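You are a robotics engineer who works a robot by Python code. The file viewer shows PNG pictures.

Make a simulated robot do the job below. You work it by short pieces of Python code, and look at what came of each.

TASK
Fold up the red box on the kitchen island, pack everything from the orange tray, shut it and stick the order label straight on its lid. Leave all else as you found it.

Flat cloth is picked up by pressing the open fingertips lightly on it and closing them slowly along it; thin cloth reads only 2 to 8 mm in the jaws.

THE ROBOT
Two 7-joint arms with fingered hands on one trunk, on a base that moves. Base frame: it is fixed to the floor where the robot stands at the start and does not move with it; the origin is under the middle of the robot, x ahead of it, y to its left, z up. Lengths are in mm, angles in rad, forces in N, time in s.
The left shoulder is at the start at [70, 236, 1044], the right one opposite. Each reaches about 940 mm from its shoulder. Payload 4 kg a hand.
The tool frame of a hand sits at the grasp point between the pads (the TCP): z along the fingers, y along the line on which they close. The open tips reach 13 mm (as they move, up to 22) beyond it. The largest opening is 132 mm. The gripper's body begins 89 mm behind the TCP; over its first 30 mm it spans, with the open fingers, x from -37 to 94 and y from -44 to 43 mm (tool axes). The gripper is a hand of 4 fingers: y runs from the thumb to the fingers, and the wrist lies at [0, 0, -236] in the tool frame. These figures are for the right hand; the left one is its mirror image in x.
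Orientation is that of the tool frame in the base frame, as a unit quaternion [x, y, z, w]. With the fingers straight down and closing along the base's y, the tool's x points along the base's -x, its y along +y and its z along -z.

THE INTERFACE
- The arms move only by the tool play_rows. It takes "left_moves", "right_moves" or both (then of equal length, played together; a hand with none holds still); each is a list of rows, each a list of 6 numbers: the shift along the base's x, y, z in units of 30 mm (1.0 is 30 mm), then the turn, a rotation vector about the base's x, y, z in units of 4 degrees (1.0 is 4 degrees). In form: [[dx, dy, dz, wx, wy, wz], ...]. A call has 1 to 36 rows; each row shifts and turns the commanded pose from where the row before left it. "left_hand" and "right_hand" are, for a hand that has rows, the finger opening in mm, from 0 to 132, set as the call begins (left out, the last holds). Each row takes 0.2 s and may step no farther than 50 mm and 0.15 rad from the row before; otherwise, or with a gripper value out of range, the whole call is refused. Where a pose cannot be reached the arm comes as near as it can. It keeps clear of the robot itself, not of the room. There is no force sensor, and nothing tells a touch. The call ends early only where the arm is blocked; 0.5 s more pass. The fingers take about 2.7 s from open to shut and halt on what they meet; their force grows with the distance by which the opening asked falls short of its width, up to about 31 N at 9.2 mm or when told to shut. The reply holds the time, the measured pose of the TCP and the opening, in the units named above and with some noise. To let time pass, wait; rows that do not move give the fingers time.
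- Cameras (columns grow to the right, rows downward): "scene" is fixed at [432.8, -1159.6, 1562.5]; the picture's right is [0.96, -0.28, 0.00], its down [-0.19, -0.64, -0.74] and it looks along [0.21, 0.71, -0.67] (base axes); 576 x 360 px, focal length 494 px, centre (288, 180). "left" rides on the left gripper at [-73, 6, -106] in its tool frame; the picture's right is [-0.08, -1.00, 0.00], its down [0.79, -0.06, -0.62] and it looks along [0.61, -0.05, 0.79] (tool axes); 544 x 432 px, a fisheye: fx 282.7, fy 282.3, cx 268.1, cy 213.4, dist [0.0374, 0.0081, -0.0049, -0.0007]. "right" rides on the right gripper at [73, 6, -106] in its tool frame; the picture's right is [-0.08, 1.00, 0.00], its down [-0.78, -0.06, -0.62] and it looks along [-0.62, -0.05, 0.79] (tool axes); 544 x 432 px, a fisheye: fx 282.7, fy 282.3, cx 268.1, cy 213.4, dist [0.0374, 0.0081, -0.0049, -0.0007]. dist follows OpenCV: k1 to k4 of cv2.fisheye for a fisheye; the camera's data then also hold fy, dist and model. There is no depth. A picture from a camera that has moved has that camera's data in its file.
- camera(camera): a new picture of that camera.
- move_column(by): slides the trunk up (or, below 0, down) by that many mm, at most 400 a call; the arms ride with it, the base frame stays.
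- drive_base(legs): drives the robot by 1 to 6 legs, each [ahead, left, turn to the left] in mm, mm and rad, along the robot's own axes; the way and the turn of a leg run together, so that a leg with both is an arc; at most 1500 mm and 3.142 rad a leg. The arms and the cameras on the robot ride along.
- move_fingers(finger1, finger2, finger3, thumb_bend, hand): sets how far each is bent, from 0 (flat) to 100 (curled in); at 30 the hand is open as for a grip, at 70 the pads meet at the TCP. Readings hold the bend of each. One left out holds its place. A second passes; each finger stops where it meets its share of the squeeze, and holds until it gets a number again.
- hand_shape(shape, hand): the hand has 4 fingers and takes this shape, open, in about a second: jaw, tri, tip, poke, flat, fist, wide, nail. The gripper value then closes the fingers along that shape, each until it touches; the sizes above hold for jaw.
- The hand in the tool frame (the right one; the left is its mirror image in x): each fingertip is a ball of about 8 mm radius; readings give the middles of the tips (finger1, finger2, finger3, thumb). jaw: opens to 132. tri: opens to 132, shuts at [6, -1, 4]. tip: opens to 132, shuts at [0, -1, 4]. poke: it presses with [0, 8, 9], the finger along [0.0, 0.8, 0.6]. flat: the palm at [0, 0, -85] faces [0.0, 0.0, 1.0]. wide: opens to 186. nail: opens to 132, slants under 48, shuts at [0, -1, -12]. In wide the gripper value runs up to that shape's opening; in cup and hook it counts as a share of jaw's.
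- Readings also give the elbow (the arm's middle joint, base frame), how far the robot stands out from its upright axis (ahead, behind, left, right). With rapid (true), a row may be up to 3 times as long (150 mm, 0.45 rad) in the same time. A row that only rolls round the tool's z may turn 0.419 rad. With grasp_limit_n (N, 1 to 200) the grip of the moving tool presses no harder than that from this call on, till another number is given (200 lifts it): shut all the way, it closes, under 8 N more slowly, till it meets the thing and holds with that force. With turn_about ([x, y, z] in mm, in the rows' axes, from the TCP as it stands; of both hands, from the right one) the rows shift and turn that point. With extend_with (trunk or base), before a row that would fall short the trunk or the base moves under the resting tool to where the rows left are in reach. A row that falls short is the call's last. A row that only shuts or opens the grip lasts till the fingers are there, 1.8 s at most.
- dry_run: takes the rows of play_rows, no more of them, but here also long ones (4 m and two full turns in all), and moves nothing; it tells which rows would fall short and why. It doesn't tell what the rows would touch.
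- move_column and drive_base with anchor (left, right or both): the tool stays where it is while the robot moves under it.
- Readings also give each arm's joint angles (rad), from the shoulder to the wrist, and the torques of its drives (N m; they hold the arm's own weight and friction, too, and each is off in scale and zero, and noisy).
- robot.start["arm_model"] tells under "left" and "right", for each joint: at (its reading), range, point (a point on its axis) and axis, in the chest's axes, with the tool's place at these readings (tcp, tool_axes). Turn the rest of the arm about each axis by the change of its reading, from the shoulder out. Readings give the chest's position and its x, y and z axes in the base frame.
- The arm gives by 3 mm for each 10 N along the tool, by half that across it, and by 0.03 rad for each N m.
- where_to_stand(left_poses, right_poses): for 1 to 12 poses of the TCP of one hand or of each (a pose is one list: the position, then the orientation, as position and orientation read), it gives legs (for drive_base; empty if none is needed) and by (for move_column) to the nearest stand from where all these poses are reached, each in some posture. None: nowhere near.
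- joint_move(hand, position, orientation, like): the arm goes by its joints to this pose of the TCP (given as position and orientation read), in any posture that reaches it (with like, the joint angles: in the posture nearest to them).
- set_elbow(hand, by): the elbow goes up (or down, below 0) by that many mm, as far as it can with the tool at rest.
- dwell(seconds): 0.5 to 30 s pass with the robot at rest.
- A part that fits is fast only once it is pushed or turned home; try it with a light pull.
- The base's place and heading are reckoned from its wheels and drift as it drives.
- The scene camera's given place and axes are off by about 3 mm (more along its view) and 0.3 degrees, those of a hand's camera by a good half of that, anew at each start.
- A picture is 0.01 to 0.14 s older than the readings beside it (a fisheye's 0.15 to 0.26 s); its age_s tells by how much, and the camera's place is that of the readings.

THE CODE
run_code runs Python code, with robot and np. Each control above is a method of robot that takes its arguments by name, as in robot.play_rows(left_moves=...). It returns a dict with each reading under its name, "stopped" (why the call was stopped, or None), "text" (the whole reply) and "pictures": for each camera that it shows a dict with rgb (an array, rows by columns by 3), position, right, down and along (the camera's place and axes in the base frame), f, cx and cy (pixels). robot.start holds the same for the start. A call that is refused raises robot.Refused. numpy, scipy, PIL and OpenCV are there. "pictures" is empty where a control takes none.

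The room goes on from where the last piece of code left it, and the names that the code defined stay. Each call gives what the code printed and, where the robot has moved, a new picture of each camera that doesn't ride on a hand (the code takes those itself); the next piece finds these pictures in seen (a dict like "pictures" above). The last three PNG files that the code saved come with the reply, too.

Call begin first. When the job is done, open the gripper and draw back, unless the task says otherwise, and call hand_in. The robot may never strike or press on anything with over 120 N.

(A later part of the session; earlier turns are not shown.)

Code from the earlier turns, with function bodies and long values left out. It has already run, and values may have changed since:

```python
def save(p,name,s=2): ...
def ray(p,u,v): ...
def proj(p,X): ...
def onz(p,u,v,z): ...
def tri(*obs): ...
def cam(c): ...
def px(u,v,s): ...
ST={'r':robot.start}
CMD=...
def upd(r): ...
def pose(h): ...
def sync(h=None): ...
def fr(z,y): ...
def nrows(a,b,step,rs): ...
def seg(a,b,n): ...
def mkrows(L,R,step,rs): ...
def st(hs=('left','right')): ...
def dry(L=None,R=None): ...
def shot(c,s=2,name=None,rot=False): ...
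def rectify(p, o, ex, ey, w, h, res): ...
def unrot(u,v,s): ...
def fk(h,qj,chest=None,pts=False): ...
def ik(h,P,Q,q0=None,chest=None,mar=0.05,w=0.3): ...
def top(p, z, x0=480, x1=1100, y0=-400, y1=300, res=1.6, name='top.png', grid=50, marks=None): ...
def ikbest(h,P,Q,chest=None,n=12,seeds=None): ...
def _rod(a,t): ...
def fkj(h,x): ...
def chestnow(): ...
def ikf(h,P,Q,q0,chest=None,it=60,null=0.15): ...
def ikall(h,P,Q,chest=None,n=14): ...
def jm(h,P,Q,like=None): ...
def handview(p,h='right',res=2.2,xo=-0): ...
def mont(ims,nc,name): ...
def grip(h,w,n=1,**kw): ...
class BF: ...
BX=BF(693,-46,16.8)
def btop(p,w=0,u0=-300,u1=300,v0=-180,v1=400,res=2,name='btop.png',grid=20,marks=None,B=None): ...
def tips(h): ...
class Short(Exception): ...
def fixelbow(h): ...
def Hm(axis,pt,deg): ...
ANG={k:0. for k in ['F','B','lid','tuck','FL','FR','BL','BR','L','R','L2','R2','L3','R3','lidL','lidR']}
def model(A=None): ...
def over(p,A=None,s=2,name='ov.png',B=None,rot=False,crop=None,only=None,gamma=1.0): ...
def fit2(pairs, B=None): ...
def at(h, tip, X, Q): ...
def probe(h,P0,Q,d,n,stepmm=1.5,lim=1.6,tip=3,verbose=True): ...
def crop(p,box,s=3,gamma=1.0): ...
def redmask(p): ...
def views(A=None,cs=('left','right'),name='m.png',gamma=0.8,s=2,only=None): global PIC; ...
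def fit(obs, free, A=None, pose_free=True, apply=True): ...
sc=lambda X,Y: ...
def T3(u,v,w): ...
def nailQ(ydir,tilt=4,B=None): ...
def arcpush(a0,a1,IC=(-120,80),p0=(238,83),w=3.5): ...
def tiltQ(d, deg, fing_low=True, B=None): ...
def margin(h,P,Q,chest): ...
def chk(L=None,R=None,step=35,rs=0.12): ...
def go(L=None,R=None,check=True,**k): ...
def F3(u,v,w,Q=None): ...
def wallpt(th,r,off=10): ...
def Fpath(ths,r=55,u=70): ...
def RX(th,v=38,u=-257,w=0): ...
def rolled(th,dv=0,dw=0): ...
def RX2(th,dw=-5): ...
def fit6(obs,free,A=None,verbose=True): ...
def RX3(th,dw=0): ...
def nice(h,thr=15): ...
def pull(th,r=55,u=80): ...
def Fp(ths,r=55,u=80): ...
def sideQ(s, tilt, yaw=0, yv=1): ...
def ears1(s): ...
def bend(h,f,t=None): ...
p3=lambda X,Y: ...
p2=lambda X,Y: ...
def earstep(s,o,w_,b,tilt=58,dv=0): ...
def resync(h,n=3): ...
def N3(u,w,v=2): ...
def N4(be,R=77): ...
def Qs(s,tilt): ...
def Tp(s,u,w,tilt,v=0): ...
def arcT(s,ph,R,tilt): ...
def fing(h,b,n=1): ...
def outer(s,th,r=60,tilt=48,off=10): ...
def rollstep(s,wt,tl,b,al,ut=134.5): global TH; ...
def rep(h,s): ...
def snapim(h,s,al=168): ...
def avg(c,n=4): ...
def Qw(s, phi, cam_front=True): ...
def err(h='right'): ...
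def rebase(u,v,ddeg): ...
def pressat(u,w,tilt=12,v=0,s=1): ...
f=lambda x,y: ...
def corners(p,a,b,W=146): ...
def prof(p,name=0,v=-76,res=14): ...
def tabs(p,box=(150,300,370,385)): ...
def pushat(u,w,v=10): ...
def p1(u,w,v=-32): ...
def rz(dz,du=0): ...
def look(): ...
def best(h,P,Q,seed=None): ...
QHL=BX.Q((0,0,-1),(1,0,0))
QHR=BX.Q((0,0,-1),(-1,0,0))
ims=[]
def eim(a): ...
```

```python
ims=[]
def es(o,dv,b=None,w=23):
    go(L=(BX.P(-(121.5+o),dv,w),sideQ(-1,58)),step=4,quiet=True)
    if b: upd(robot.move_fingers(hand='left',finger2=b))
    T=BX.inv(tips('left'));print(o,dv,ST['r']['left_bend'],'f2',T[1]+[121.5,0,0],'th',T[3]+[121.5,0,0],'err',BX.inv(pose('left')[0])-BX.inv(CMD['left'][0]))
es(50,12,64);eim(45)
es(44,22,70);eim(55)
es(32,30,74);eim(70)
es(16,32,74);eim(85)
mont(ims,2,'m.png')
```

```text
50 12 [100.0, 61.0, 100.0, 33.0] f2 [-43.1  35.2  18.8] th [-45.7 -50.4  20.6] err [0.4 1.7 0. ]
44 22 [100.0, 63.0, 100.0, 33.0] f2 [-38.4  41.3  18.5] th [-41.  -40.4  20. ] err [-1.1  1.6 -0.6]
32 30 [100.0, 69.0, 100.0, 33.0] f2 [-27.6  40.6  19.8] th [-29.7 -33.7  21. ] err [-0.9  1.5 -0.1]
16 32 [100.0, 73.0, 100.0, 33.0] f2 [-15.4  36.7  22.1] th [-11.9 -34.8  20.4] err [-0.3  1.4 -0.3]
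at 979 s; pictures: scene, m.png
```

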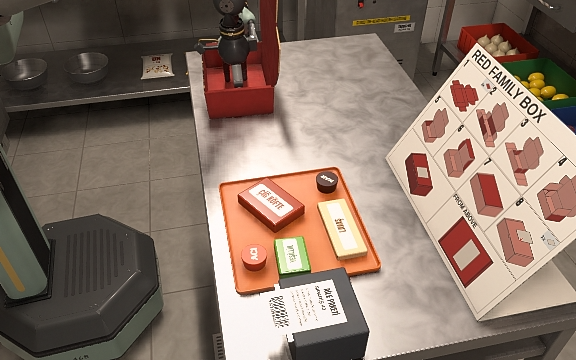

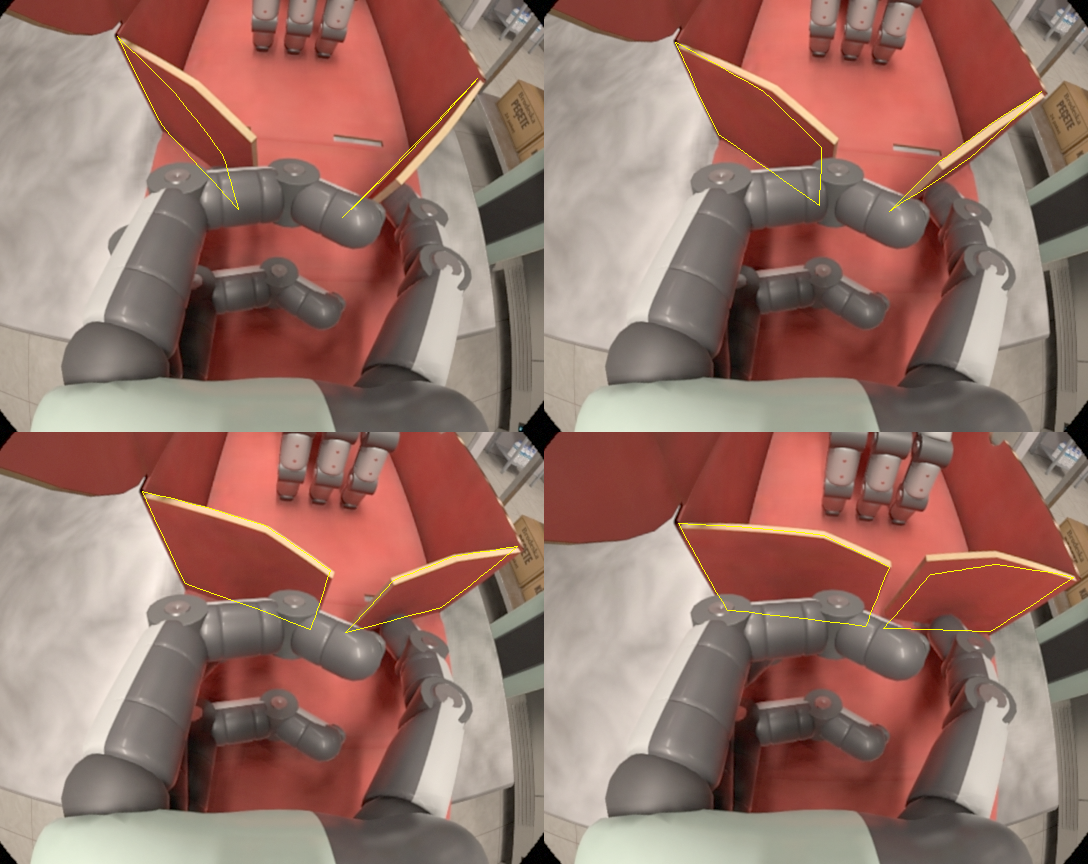

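```python
ims=[]
es(45,25);es(70,10)
bend('left',[100,55,100],55);bend('left',[100,55,100],55)
es(68,0);eim(50)
es(30,0);es(5,0);eim(95)
es(-10,0);eim(113)
es(-18,0);eim(124)
mont(ims,2,'m.png')
```

```text
45 25 [100.0, 75.0, 100.0, 33.0] f2 [-47.4  25.   24.3] th [-40.4 -37.5  20.2] err [-0.6  0.9  0.6]
70 10 [100.0, 75.0, 100.0, 33.0] f2 [-72.7  10.5  23.2] th [-65.4 -52.   19.1] err [-1.   1.4 -0.5]
68 0 [100.0, 55.0, 100.0, 45.0] f2 [-63.2  33.3  22.1] th [-69.2 -24.2  25.7] err [1.  0.5 1.3]
30 0 [100.0, 55.0, 100.0, 54.0] f2 [-24.6  35.1  18.7] th [-32.6 -22.7  22.7] err [ 1.6  2.3 -2.1]
5 0 [100.0, 56.0, 100.0, 40.0] f2 [-1.4 31.9 20.8] th [ -4.9 -20.6  22.2] err [-0.6  1.5 -0.1]
-10 0 [100.0, 57.0, 100.0, 39.0] f2 [14.8 31.7 20.1] th [ 11.6 -19.1  22.2] err [ 0.1  1.8 -0.2]
-18 0 [100.0, 57.0, 100.0, 39.0] f2 [23.3 30.9 21.2] th [ 20.1 -20.   23.1] err [0.6 0.9 0.8]
at 993 s; pictures: scene, m.png
```

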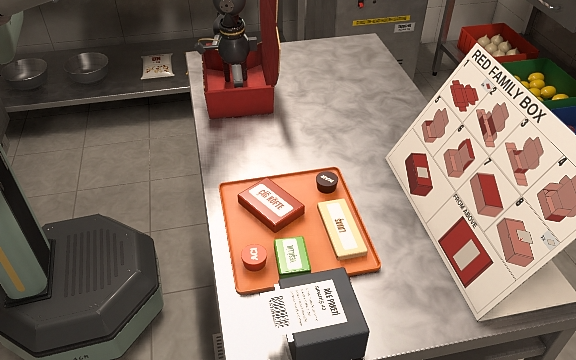

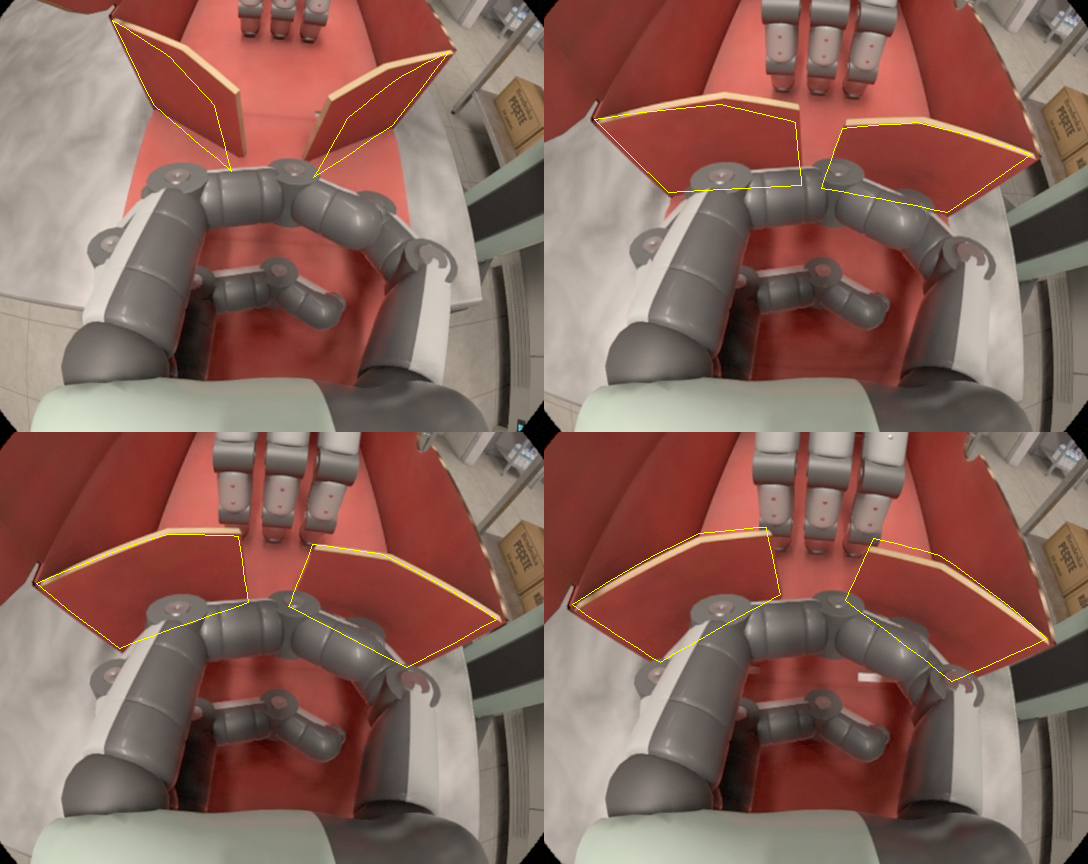

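```python
es(35,0)
go(L=(BX.P(-170,0,50),sideQ(-1,45)),step=6,quiet=True)
pl=avg('left',3)
over(pl,{'F':87,'FL':90,'BL':90},2,'ov_left.png',gamma=0.7)
btop(pl,66,-160,-80,-100,100,5,'btop.png',grid=10)
```

```text
35 0 [100.0, 55.0, 100.0, 40.0] f2 [-32.7  34.9  21.7] th [-34.6 -20.7  24.2] err [-1.1  2.5  1.2]
at 998 s; pictures: scene, ov_left.png, btop.png
```

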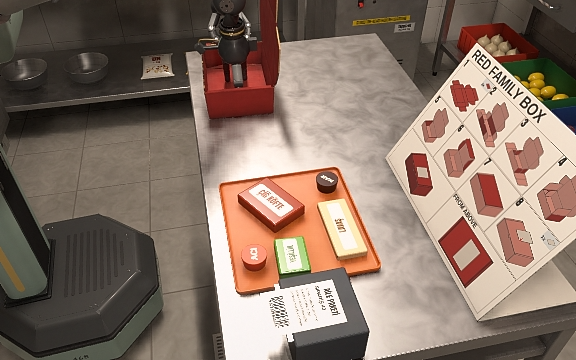

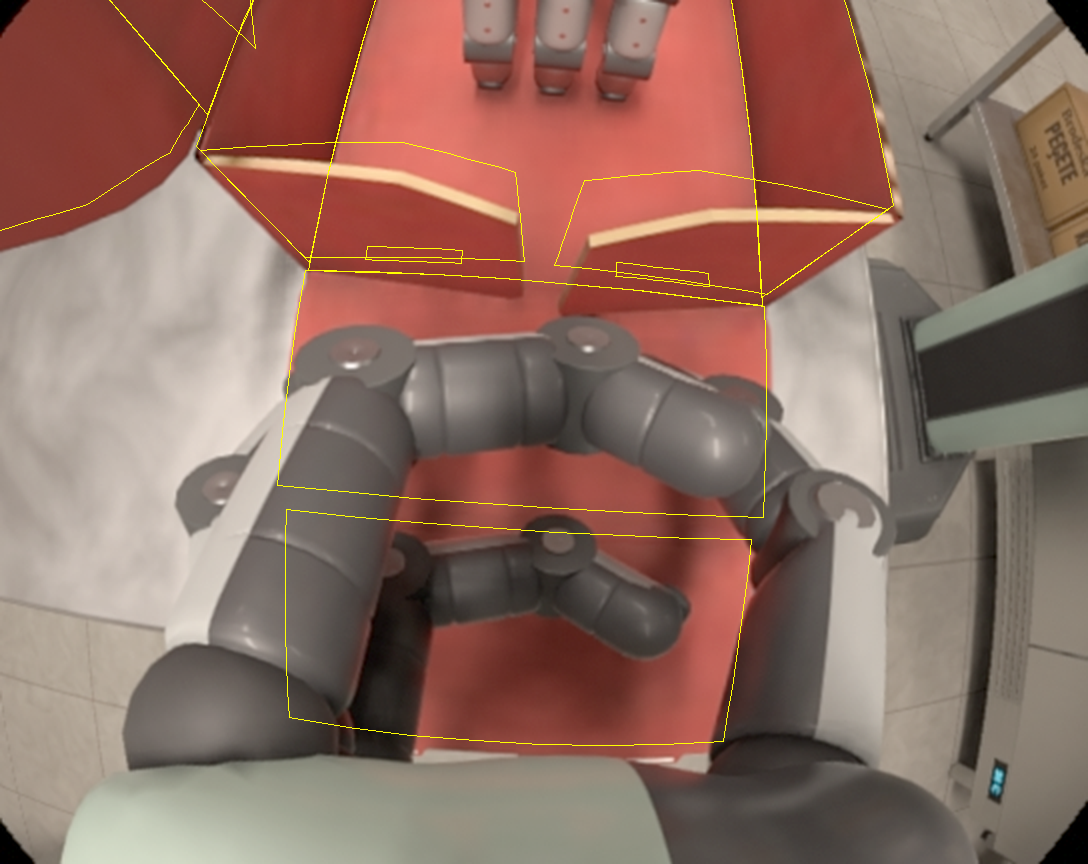

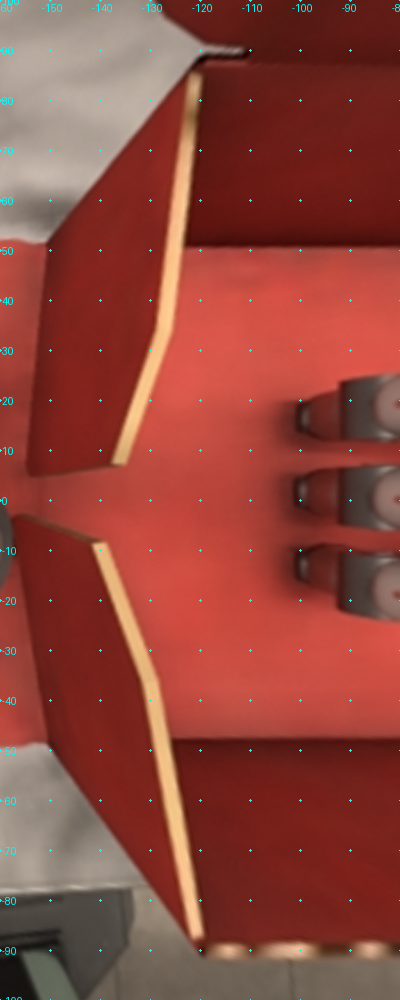

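```python
print(BX.inv(CMD['right'][0]))
go(R=(BX.P(13.5,2,22),QHR),step=5,quiet=True)
go(R=(BX.P(28,2,22),QHR),step=5,rh=76,quiet=True)
go(R=(BX.P(28,2,5),QHR),step=3)
ims=[]
es(35,-6);es(0,-6);es(-20,-6);eim(123);es(-30,-6);eim(132)
es(35,-6)
go(L=(BX.P(-170,0,50),sideQ(-1,45)),step=6,quiet=True)
pl=avg('left',3)
mont(ims,2,'m.png')
btop(pl,66,-160,-80,-100,100,5,'btop.png',grid=10)
```

```text
[13.5  2.4  4. ]
right pos [616.  -53.5 877.3] err [-0.7  0.3 10.3] rerr [ 0.4 -1.2  0.5] z [0.02, 0.01, -1.0] y [0.11, 0.99, 0.01] w 75.5 jaw q [1.85, 0.24, -2.16, 1.44, -1.07, 0.32, 1.32]
35 -6 [100.0, 55.0, 100.0, 40.0] f2 [-32.6  28.   20.8] th [-34.6 -27.6  23.1] err [-1.1  1.7  0.2]
0 -6 [100.0, 55.0, 100.0, 43.0] f2 [ 3.2 27.1 21.6] th [ -3.8 -33.5  24.4] err [-1.4  0.7  0.8]
-20 -6 [100.0, 54.0, 100.0, 48.0] f2 [23.2 28.6 20.3] th [ 16.1 -36.3  23.6] err [-0.9  0.6 -0.6]
-30 -6 [100.0, 56.0, 100.0, 49.0] f2 [30.7 26.1 21.8] th [ 23.7 -36.   24.9] err [-3.1  1.   0.7]
35 -6 [100.0, 55.0, 100.0, 47.0] f2 [-31.1  24.7  22.4] th [-39.3 -39.5  27.6] err [-0.6 -0.4  1.8]
at 1015 s; pictures: scene, m.png, btop.png
```

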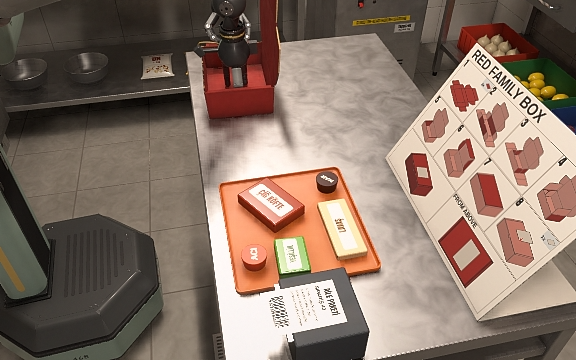

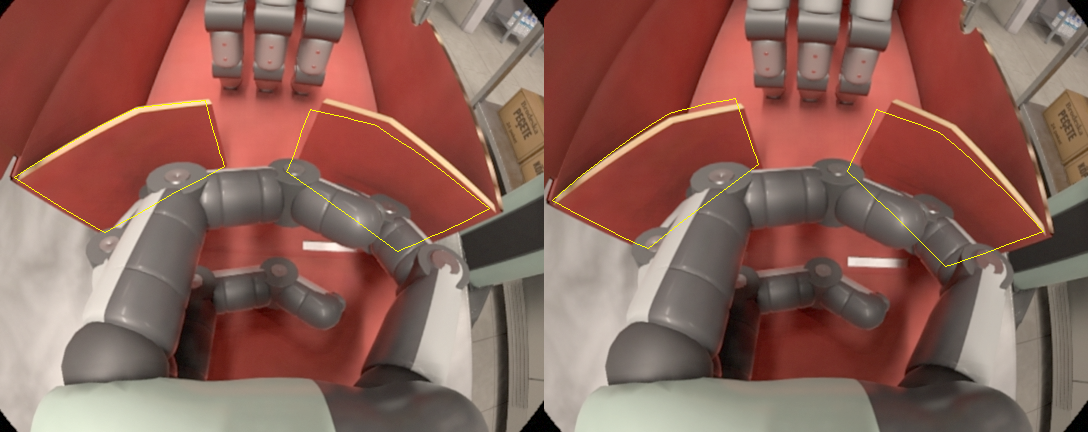

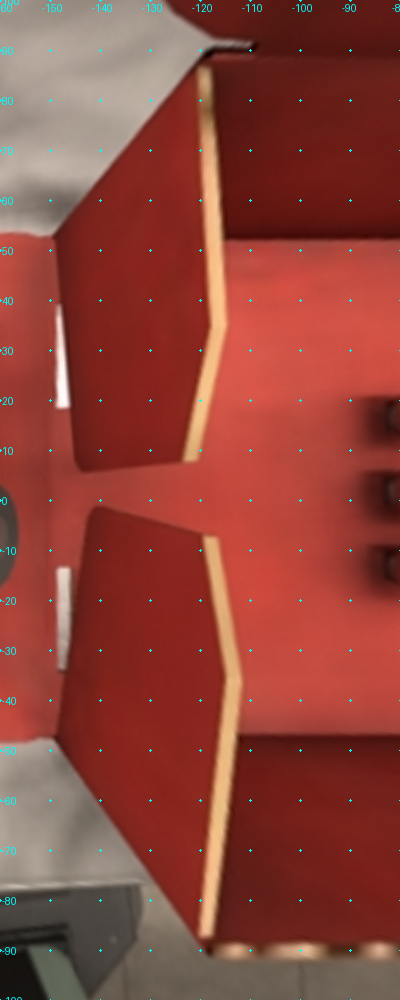

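```python
go(L=(BX.P(-230,-30,130),sideQ(-1,15)),step=15,lh=0,quiet=True)
Qh=sideQ(-1,12,yv=-1)
go(L=[(BX.P(-230,-30,130),QHL),(BX.P(-230,-30,130),Qh)],step=15,quiet=True);nice('left')
print(ST['r']['left_fingertips'],np.round(BX.M.T@Qh.as_matrix(),2))
HK=np.array([-23,8,5.])
def hook(u,v,w):
    go(L=(at('left',HK,BX.P(u,v,w),Qh),Qh),step=6,quiet=True);print(BX.inv(tips('left'))[0])
    ims.append(btop(avg('left',2),66,-160,-80,-100,100,3,None,grid=10))
ims=[]
hook(-99,-22,100);hook(-99,-22,52);hook(-115,-22,52);hook(-124,-23,52)
mont(ims,4,'m.png')
```

```text
[[-22.3, -8.1, -0.2], [-0.4, 11.2, 8.2], [23.2, -7.6, -0.1], [0.4, 2.5, -0.5]] [[ 1.   0.   0.2]
 [ 0.  -1.  -0. ]
 [ 0.2  0.  -1. ]]
[-100.6   -3.6  104.5]
[-100.6   -2.9   57.2]
[-115.1   -5.    56.6]
[-124.    -5.1   56.9]
at 1034 s; pictures: scene, m.png
```

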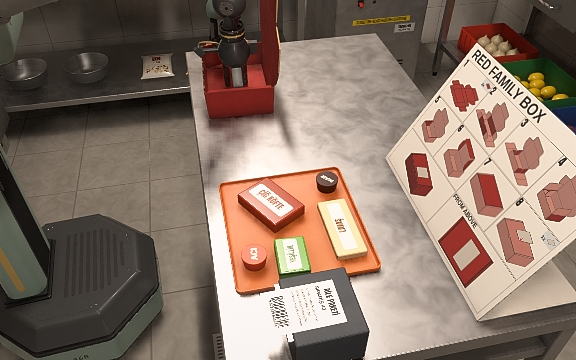

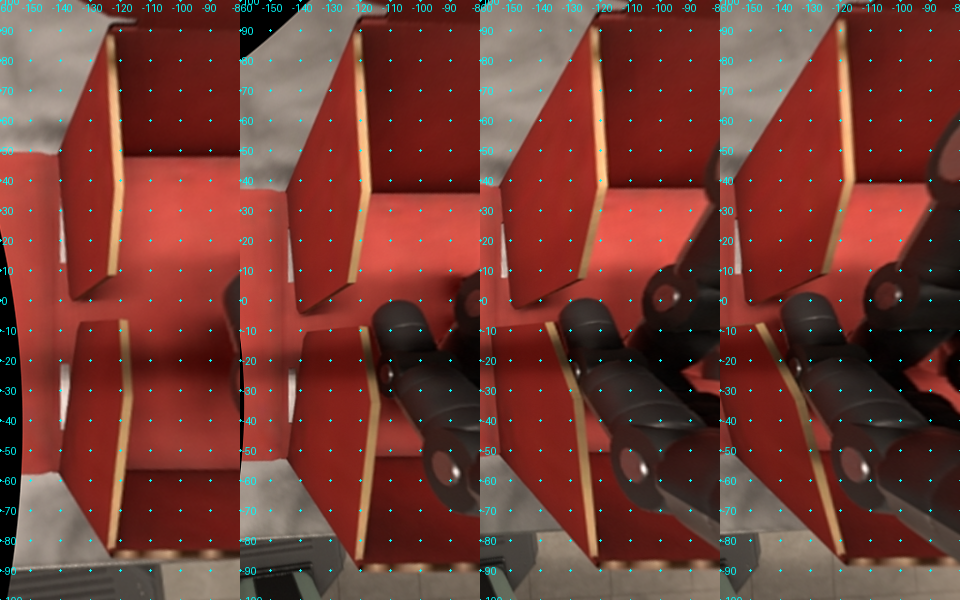

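```python
ims=[]
hook(-100,-22,52);hook(-100,-15,105)
mont(ims,2,'m.png')
pl=avg('left',3);over(pl,{'F':86,'FL':90,'BL':92},2,'ov_left.png',gamma=0.7)
```

```text
[-101.1   -5.7   55. ]
[-101.2   -0.6  108.4]
at 1040 s; pictures: scene, m.png, ov_left.png
```

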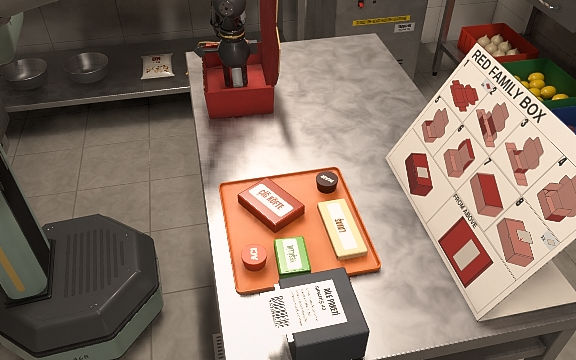

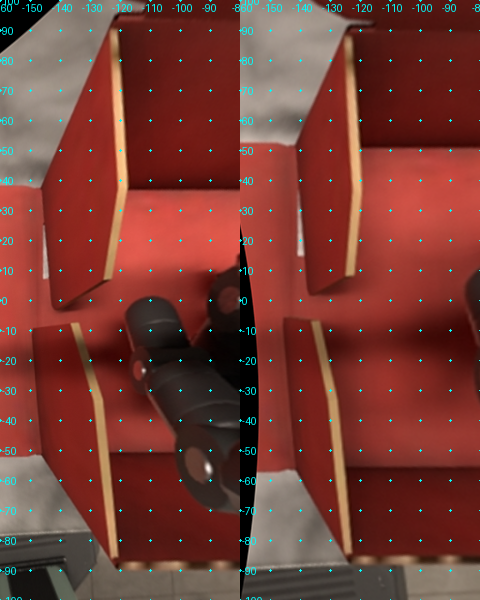

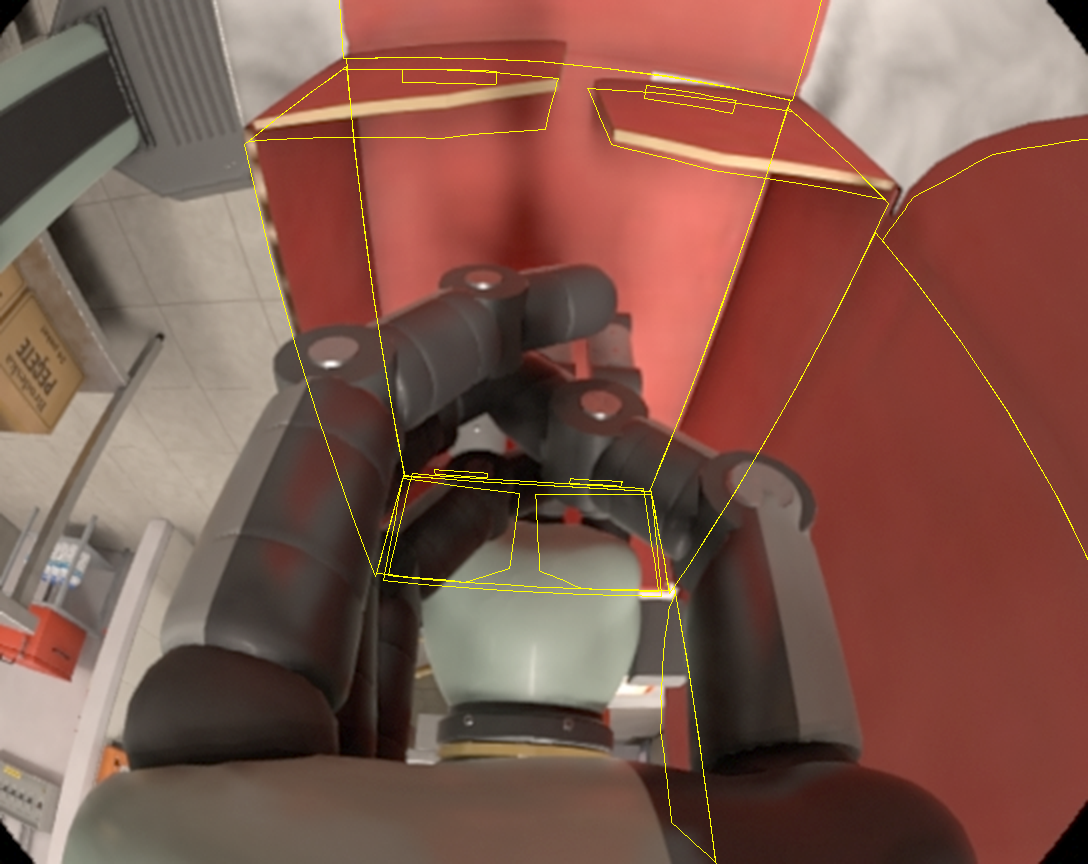

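```python
rebase(-2.3,0.4,0);QF=BX.Q((0,0,-1),(0,-1,0));QHL=BX.Q((0,0,-1),(1,0,0));QHR=BX.Q((0,0,-1),(-1,0,0))
ANG.update(F=86.5,FL=86,BL=92)
go(L=[(BX.P(-260,-20,140),Qh),(BX.P(-290,0,110),Qs(-1,35))],step=20,lh=30,quiet=True);nice('left')
grip('left',30,2);fing('left',38);print(ST['r']['left_fingertips'],ST['r']['left_bend'])
TH=np.array(ST['r']['left_fingertips'][3])*[0,1,1]
go(L=Tp(-1,305,20,35),step=12,quiet=True)
pl=avg('left',3);btop(pl,-3,-330,-110,-100,100,4,'btop.png',grid=10)
views({},('left',),0.7)
```

```text
BX [618.8 -23.5 862. ] -7.0
elbow left 26 [1.84, 0.67, -2.06, 1.15, -1.04, 0.88, 0.52]
[[-22.9, 59.9, 6.1], [0.0, 60.1, 5.9], [22.4, 60.2, 7.2], [0.7, -23.9, 4.1]] [38.0, 38.0, 38.0, 61.0]
at 1052 s; pictures: scene, btop.png, ov_left.png
```

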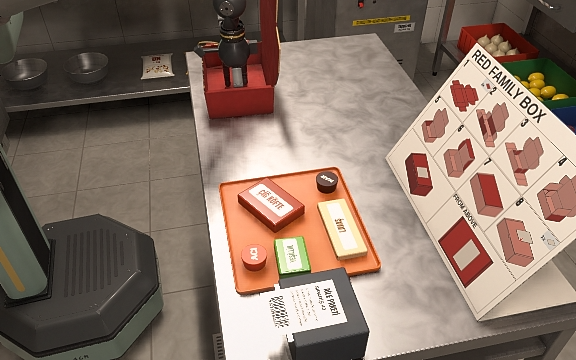

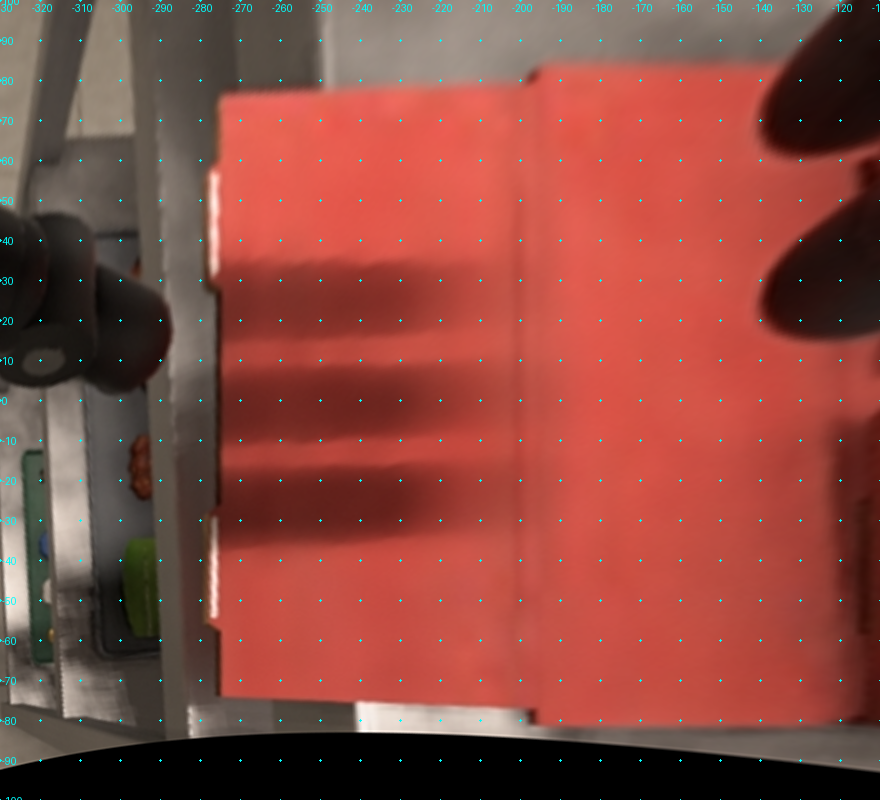

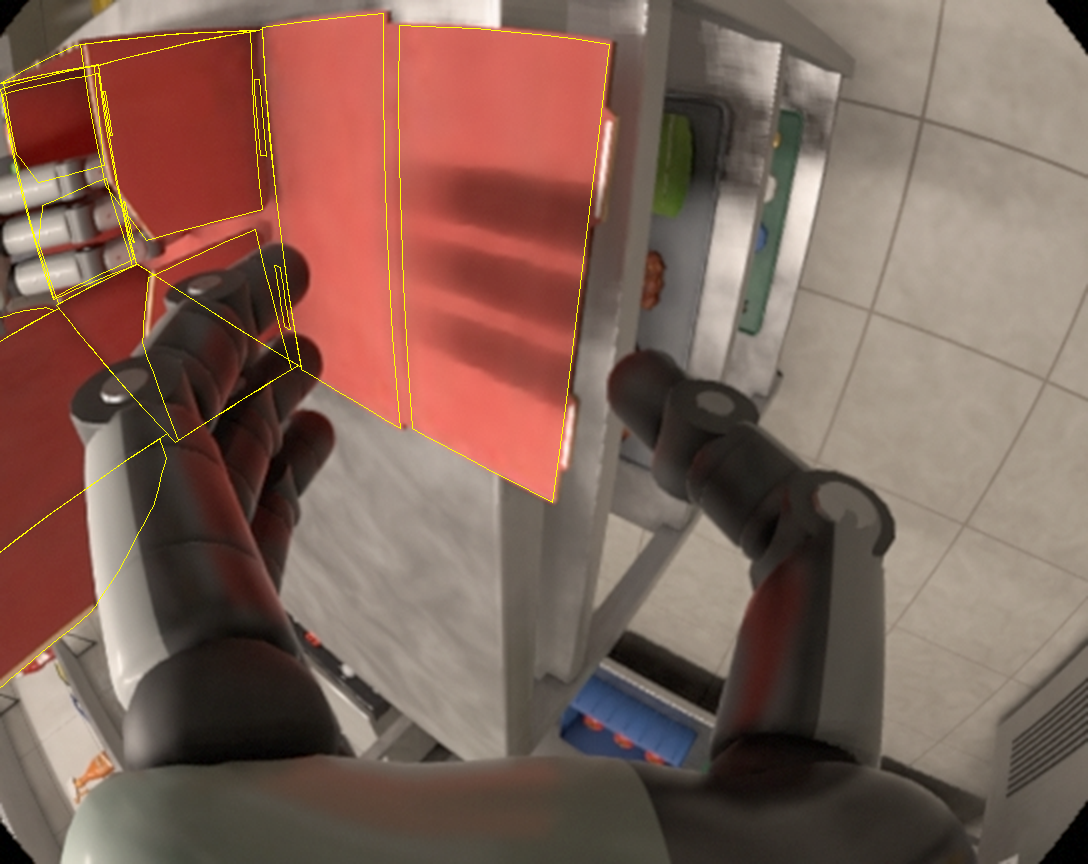

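```python
ims=[]
def lim_(A): ims.append(over(cam('left'),A,s=1,name=None,only=['L','L3'],gamma=0.7))
go(L=[Tp(-1,300,-16,35),Tp(-1,260,-16,35)],step=6,quiet=True);rep('left',-1);lim_({})
go(L=[Tp(-1,260,0,35),arcT(-1,8,130,35),arcT(-1,14,115,35)],step=6,quiet=True);rep('left',-1);lim_({'L':19})
go(L=[arcT(-1,20,100,35),arcT(-1,30,96,35),arcT(-1,40,96,35)],step=8,quiet=True);rep('left',-1);lim_({'L':46})
go(L=[arcT(-1,50,96,35),arcT(-1,60,96,35),arcT(-1,70,96,35)],step=8,quiet=True);rep('left',-1);lim_({'L':76})
mont(ims,2,'m.png')
```

```text
73.5 [38.0, 38.0, 38.0, 61.0] u,w [[189.8, 32.0], [190.0, 31.5], [188.7, 31.9], [260.0, -16.2]] err [0.1 0.8 0.3]
74.2 [38.0, 38.0, 38.0, 61.0] u,w [[165.9, 74.6], [166.1, 74.1], [164.7, 74.5], [236.0, 26.4]] err [ 0.1  2.4 -0.9]
75.6 [38.0, 38.0, 38.0, 60.0] u,w [[129.1, 107.9], [129.4, 107.3], [128.0, 107.7], [201.1, 59.2]] err [-1.2  2.2 -1.6]
75.7 [38.0, 38.0, 38.0, 60.0] u,w [[87.1, 136.2], [87.3, 135.7], [85.9, 136.1], [159.4, 86.7]] err [ 0.1  3.3 -1.7]
at 1063 s; pictures: scene, m.png
```

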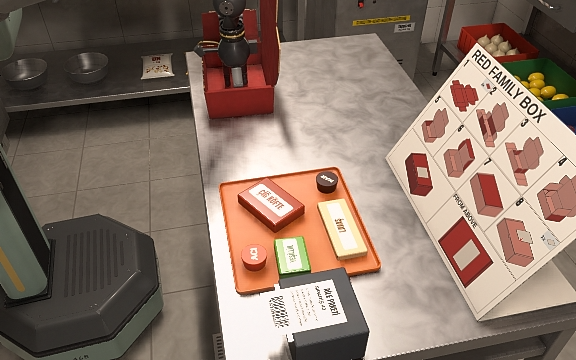

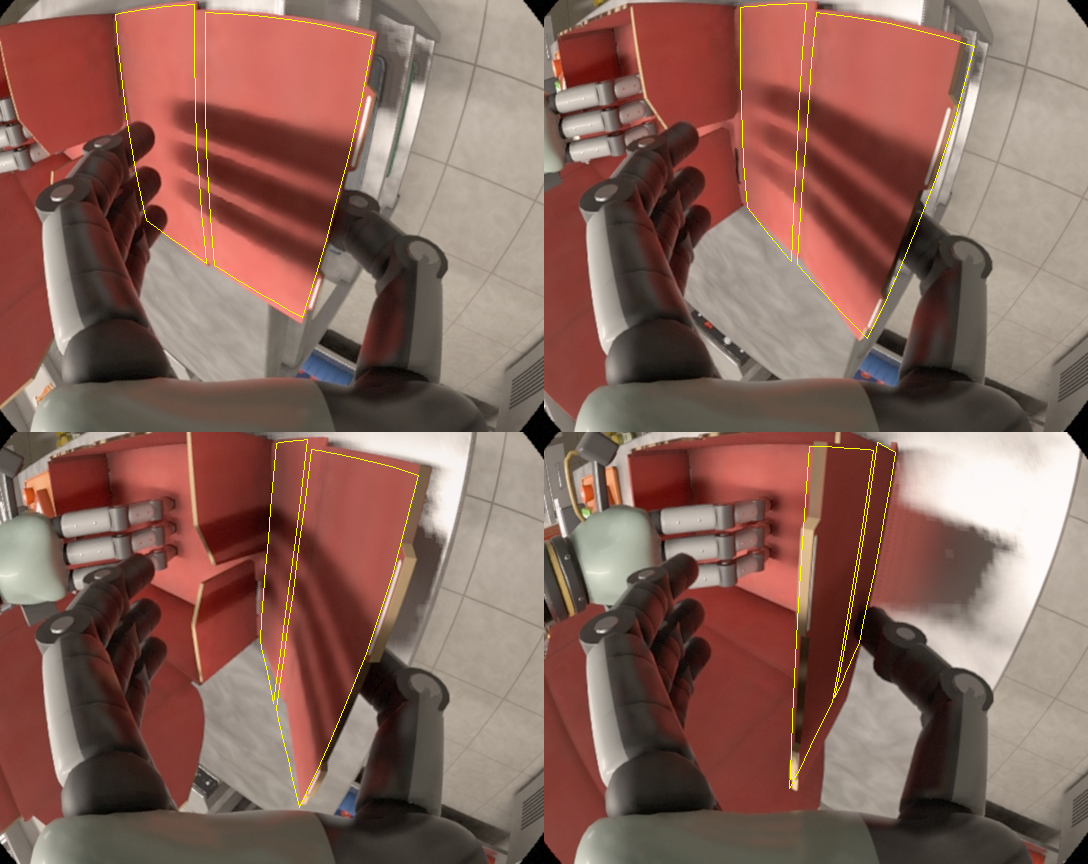

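```python
ims=[]
go(L=[arcT(-1,55,96,35),arcT(-1,40,96,35),arcT(-1,28,96,35)],step=8,quiet=True)
go(R=(BX.P(30,2,22),QHR),step=5,quiet=True)
go(R=(BX.P(40,2,22),QHR),step=3,rh=50,quiet=True);grip('right',50,3)
go(R=(BX.P(40,2,4),QHR),step=3)
lim_({'L':40})
fing('left',4);TH=np.array(ST['r']['left_fingertips'][3])*[0,1,1];print(TH)
go(L=[arcT(-1,40,96,35),arcT(-1,55,96,35),arcT(-1,68,96,35),outer(-1,78,85,40)],step=8,quiet=True);rep('left',-1);lim_({'L':78})
go(L=[outer(-1,83,72,47)],step=5,rs=0.05,quiet=True);rep('left',-1);lim_({'L':83})
go(L=[outer(-1,88,62,54),outer(-1,90,59,56)],step=4,rs=0.05,quiet=True);rep('left',-1);lim_({'L':90})
mont(ims,2,'m.png')
views({'L':90},('right',),0.7)
```

```text
right pos [615.5 -63.9 877.7] err [-0.5 -0.4 11.7] rerr [ 0.3 -1.1  0.2] z [0.02, 0.0, -1.0] y [0.12, 0.99, 0.01] w 50.7 jaw q [1.84, 0.26, -2.16, 1.44, -1.07, 0.3, 1.3]
[  0.  -23.7   4.4]
113.9 [4.0, 4.0, 1.0, 61.0] u,w [[66.6, 171.5], [67.6, 171.0], [67.5, 173.0], [154.3, 79.3]] err [-0.8  2.  -0.5]
113.8 [4.0, 4.0, 3.0, 61.0] u,w [[70.8, 171.6], [71.8, 171.0], [71.5, 171.6], [145.7, 69.9]] err [-1.8  1.8  0.4]
113.2 [4.0, 4.0, 3.0, 61.0] u,w [[77.9, 169.8], [78.6, 169.0], [78.0, 167.9], [135.9, 57.6]] err [-0.8  1.9 -0.5]
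at 1077 s; pictures: scene, m.png, ov_right.png
```

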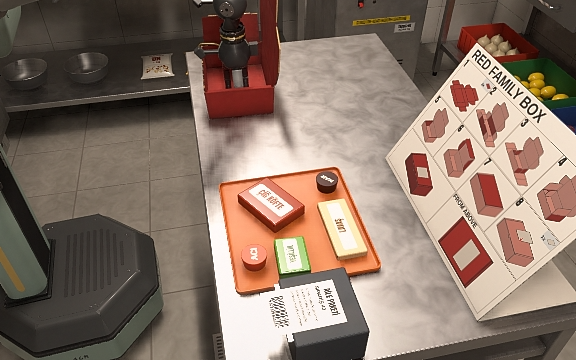

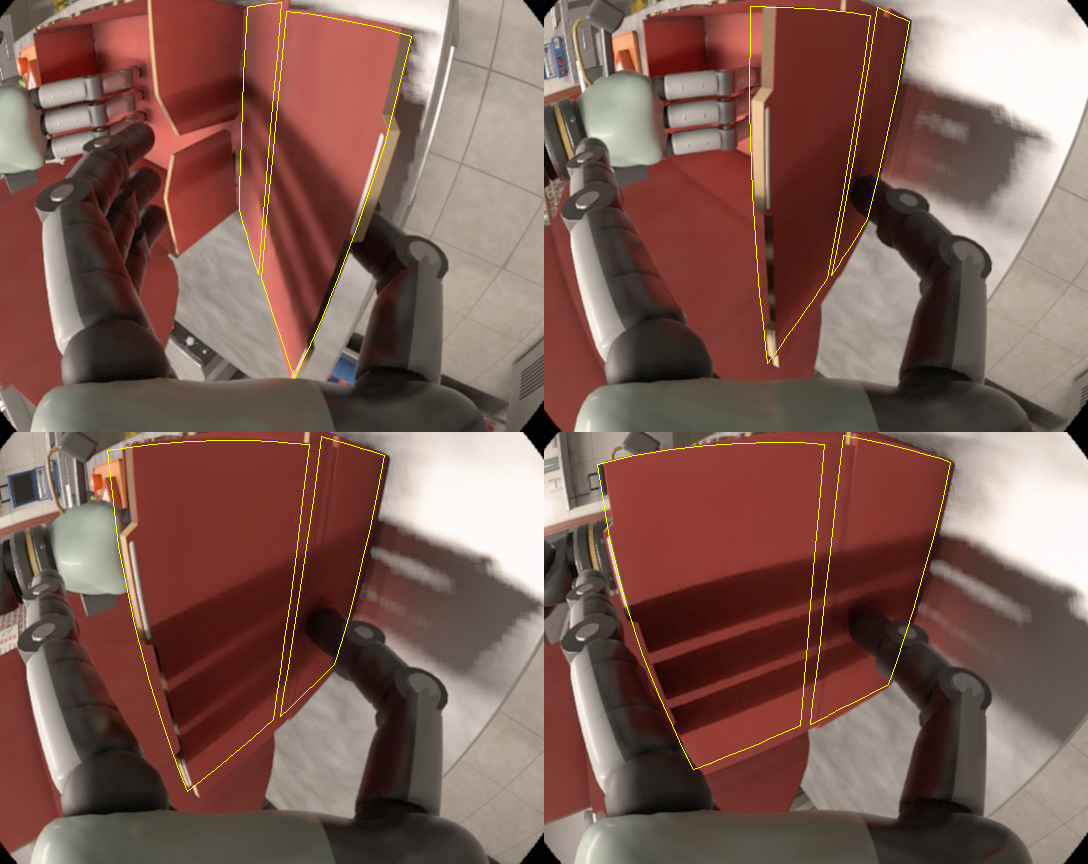

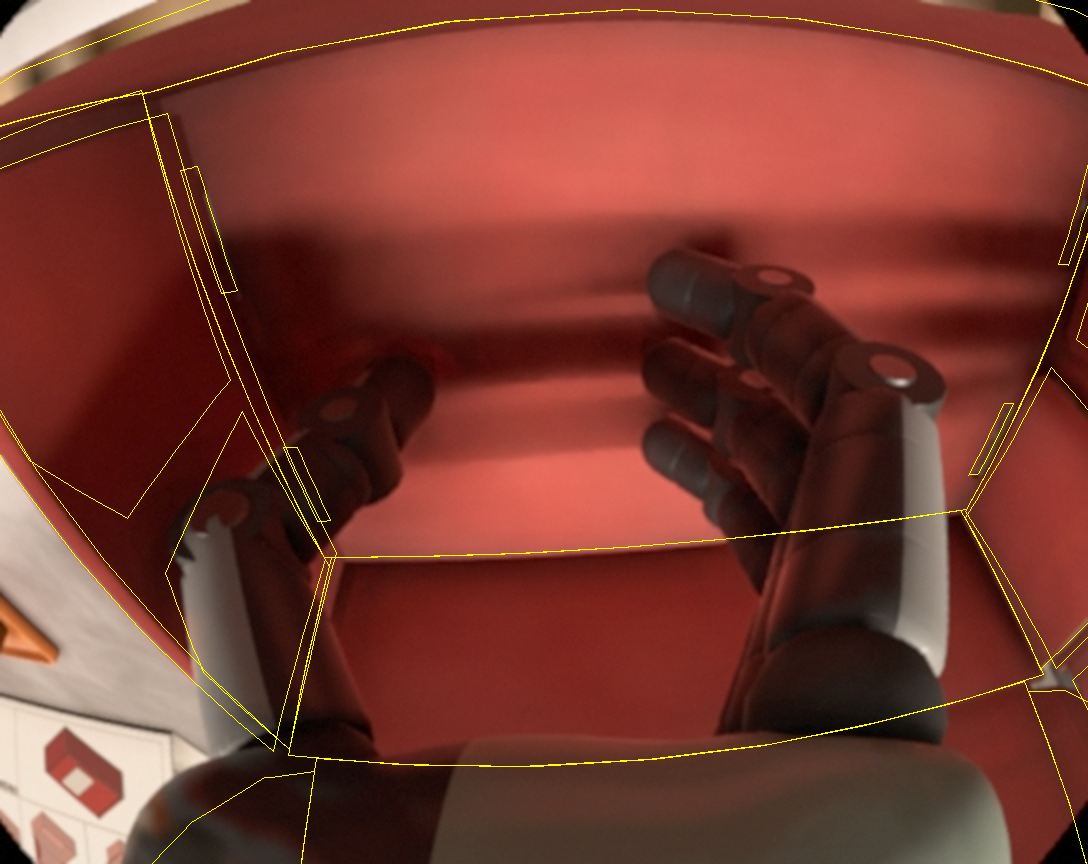

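```python
ims=[]
go(L=[Tp(-1,134,59,68)],step=4,rs=0.04,quiet=True);rep('left',-1);lim_({'L':90,'L2':10,'L3':10})
fing('left',24);rep('left',-1);lim_({'L':90,'L2':18,'L3':18})
fing('left',44);rep('left',-1);lim_({'L':90,'L2':25,'L3':25})
TH=np.array(ST['r']['left_fingertips'][3])*[0,1,1];print(TH)
go(L=[Tp(-1,134,59,55)],step=4,rs=0.04,quiet=True);rep('left',-1);lim_({'L':90,'L2':32,'L3':32})
mont(ims,2,'m.png')
```

```text
113.7 [4.0, 4.0, 3.0, 61.0] u,w [[101.9, 180.1], [102.6, 179.2], [102.0, 178.3], [135.4, 57.4]] err [-1.   1.7  0.3]
93.8 [24.0, 24.0, 23.0, 61.0] u,w [[98.7, 157.2], [99.0, 157.4], [98.2, 158.6], [135.2, 57.4]] err [-0.8  1.6  0.3]
81.4 [34.0, 34.0, 35.0, 61.0] u,w [[100.7, 148.8], [100.8, 149.0], [100.9, 147.4], [136.2, 61.4]] err [-0.9  1.6  5.5]
[ -0.  -27.1   3.9]
80.6 [34.0, 34.0, 35.0, 61.0] u,w [[80.5, 139.1], [80.2, 138.8], [82.1, 136.7], [134.4, 63.0]] err [-1.3  1.5  3.3]
at 1082 s; pictures: scene, m.png
```

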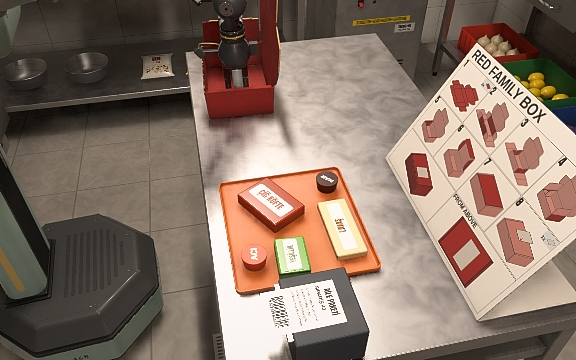

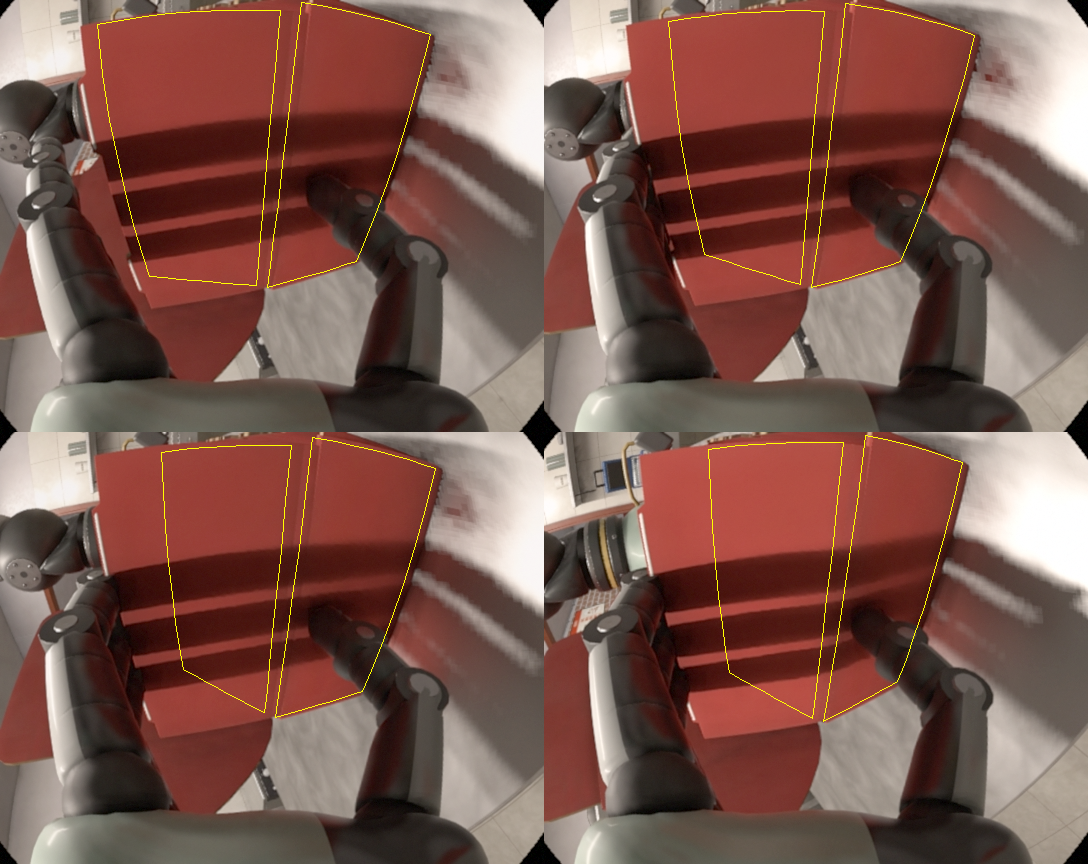

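```python
pa=cam('left')
fing('left',15);rep('left',-1)
pb=cam('left')
ia=over(pa,{'L':90,'L2':10,'L3':10},s=2,name=None,only=['L','L3'],gamma=0.7);ia.save('c.png')
ib=over(pb,{'L':90,'L2':3,'L3':3},s=2,name=None,only=['L','L3'],gamma=0.7);ib.save('d.png')
```

```text
102.7 [15.0, 16.0, 15.0, 60.0] u,w [[73.5, 158.4], [73.3, 157.5], [73.8, 158.3], [134.2, 60.4]] err [-1.   2.2  0.6]
at 1084 s; pictures: scene, c.png, d.png
```

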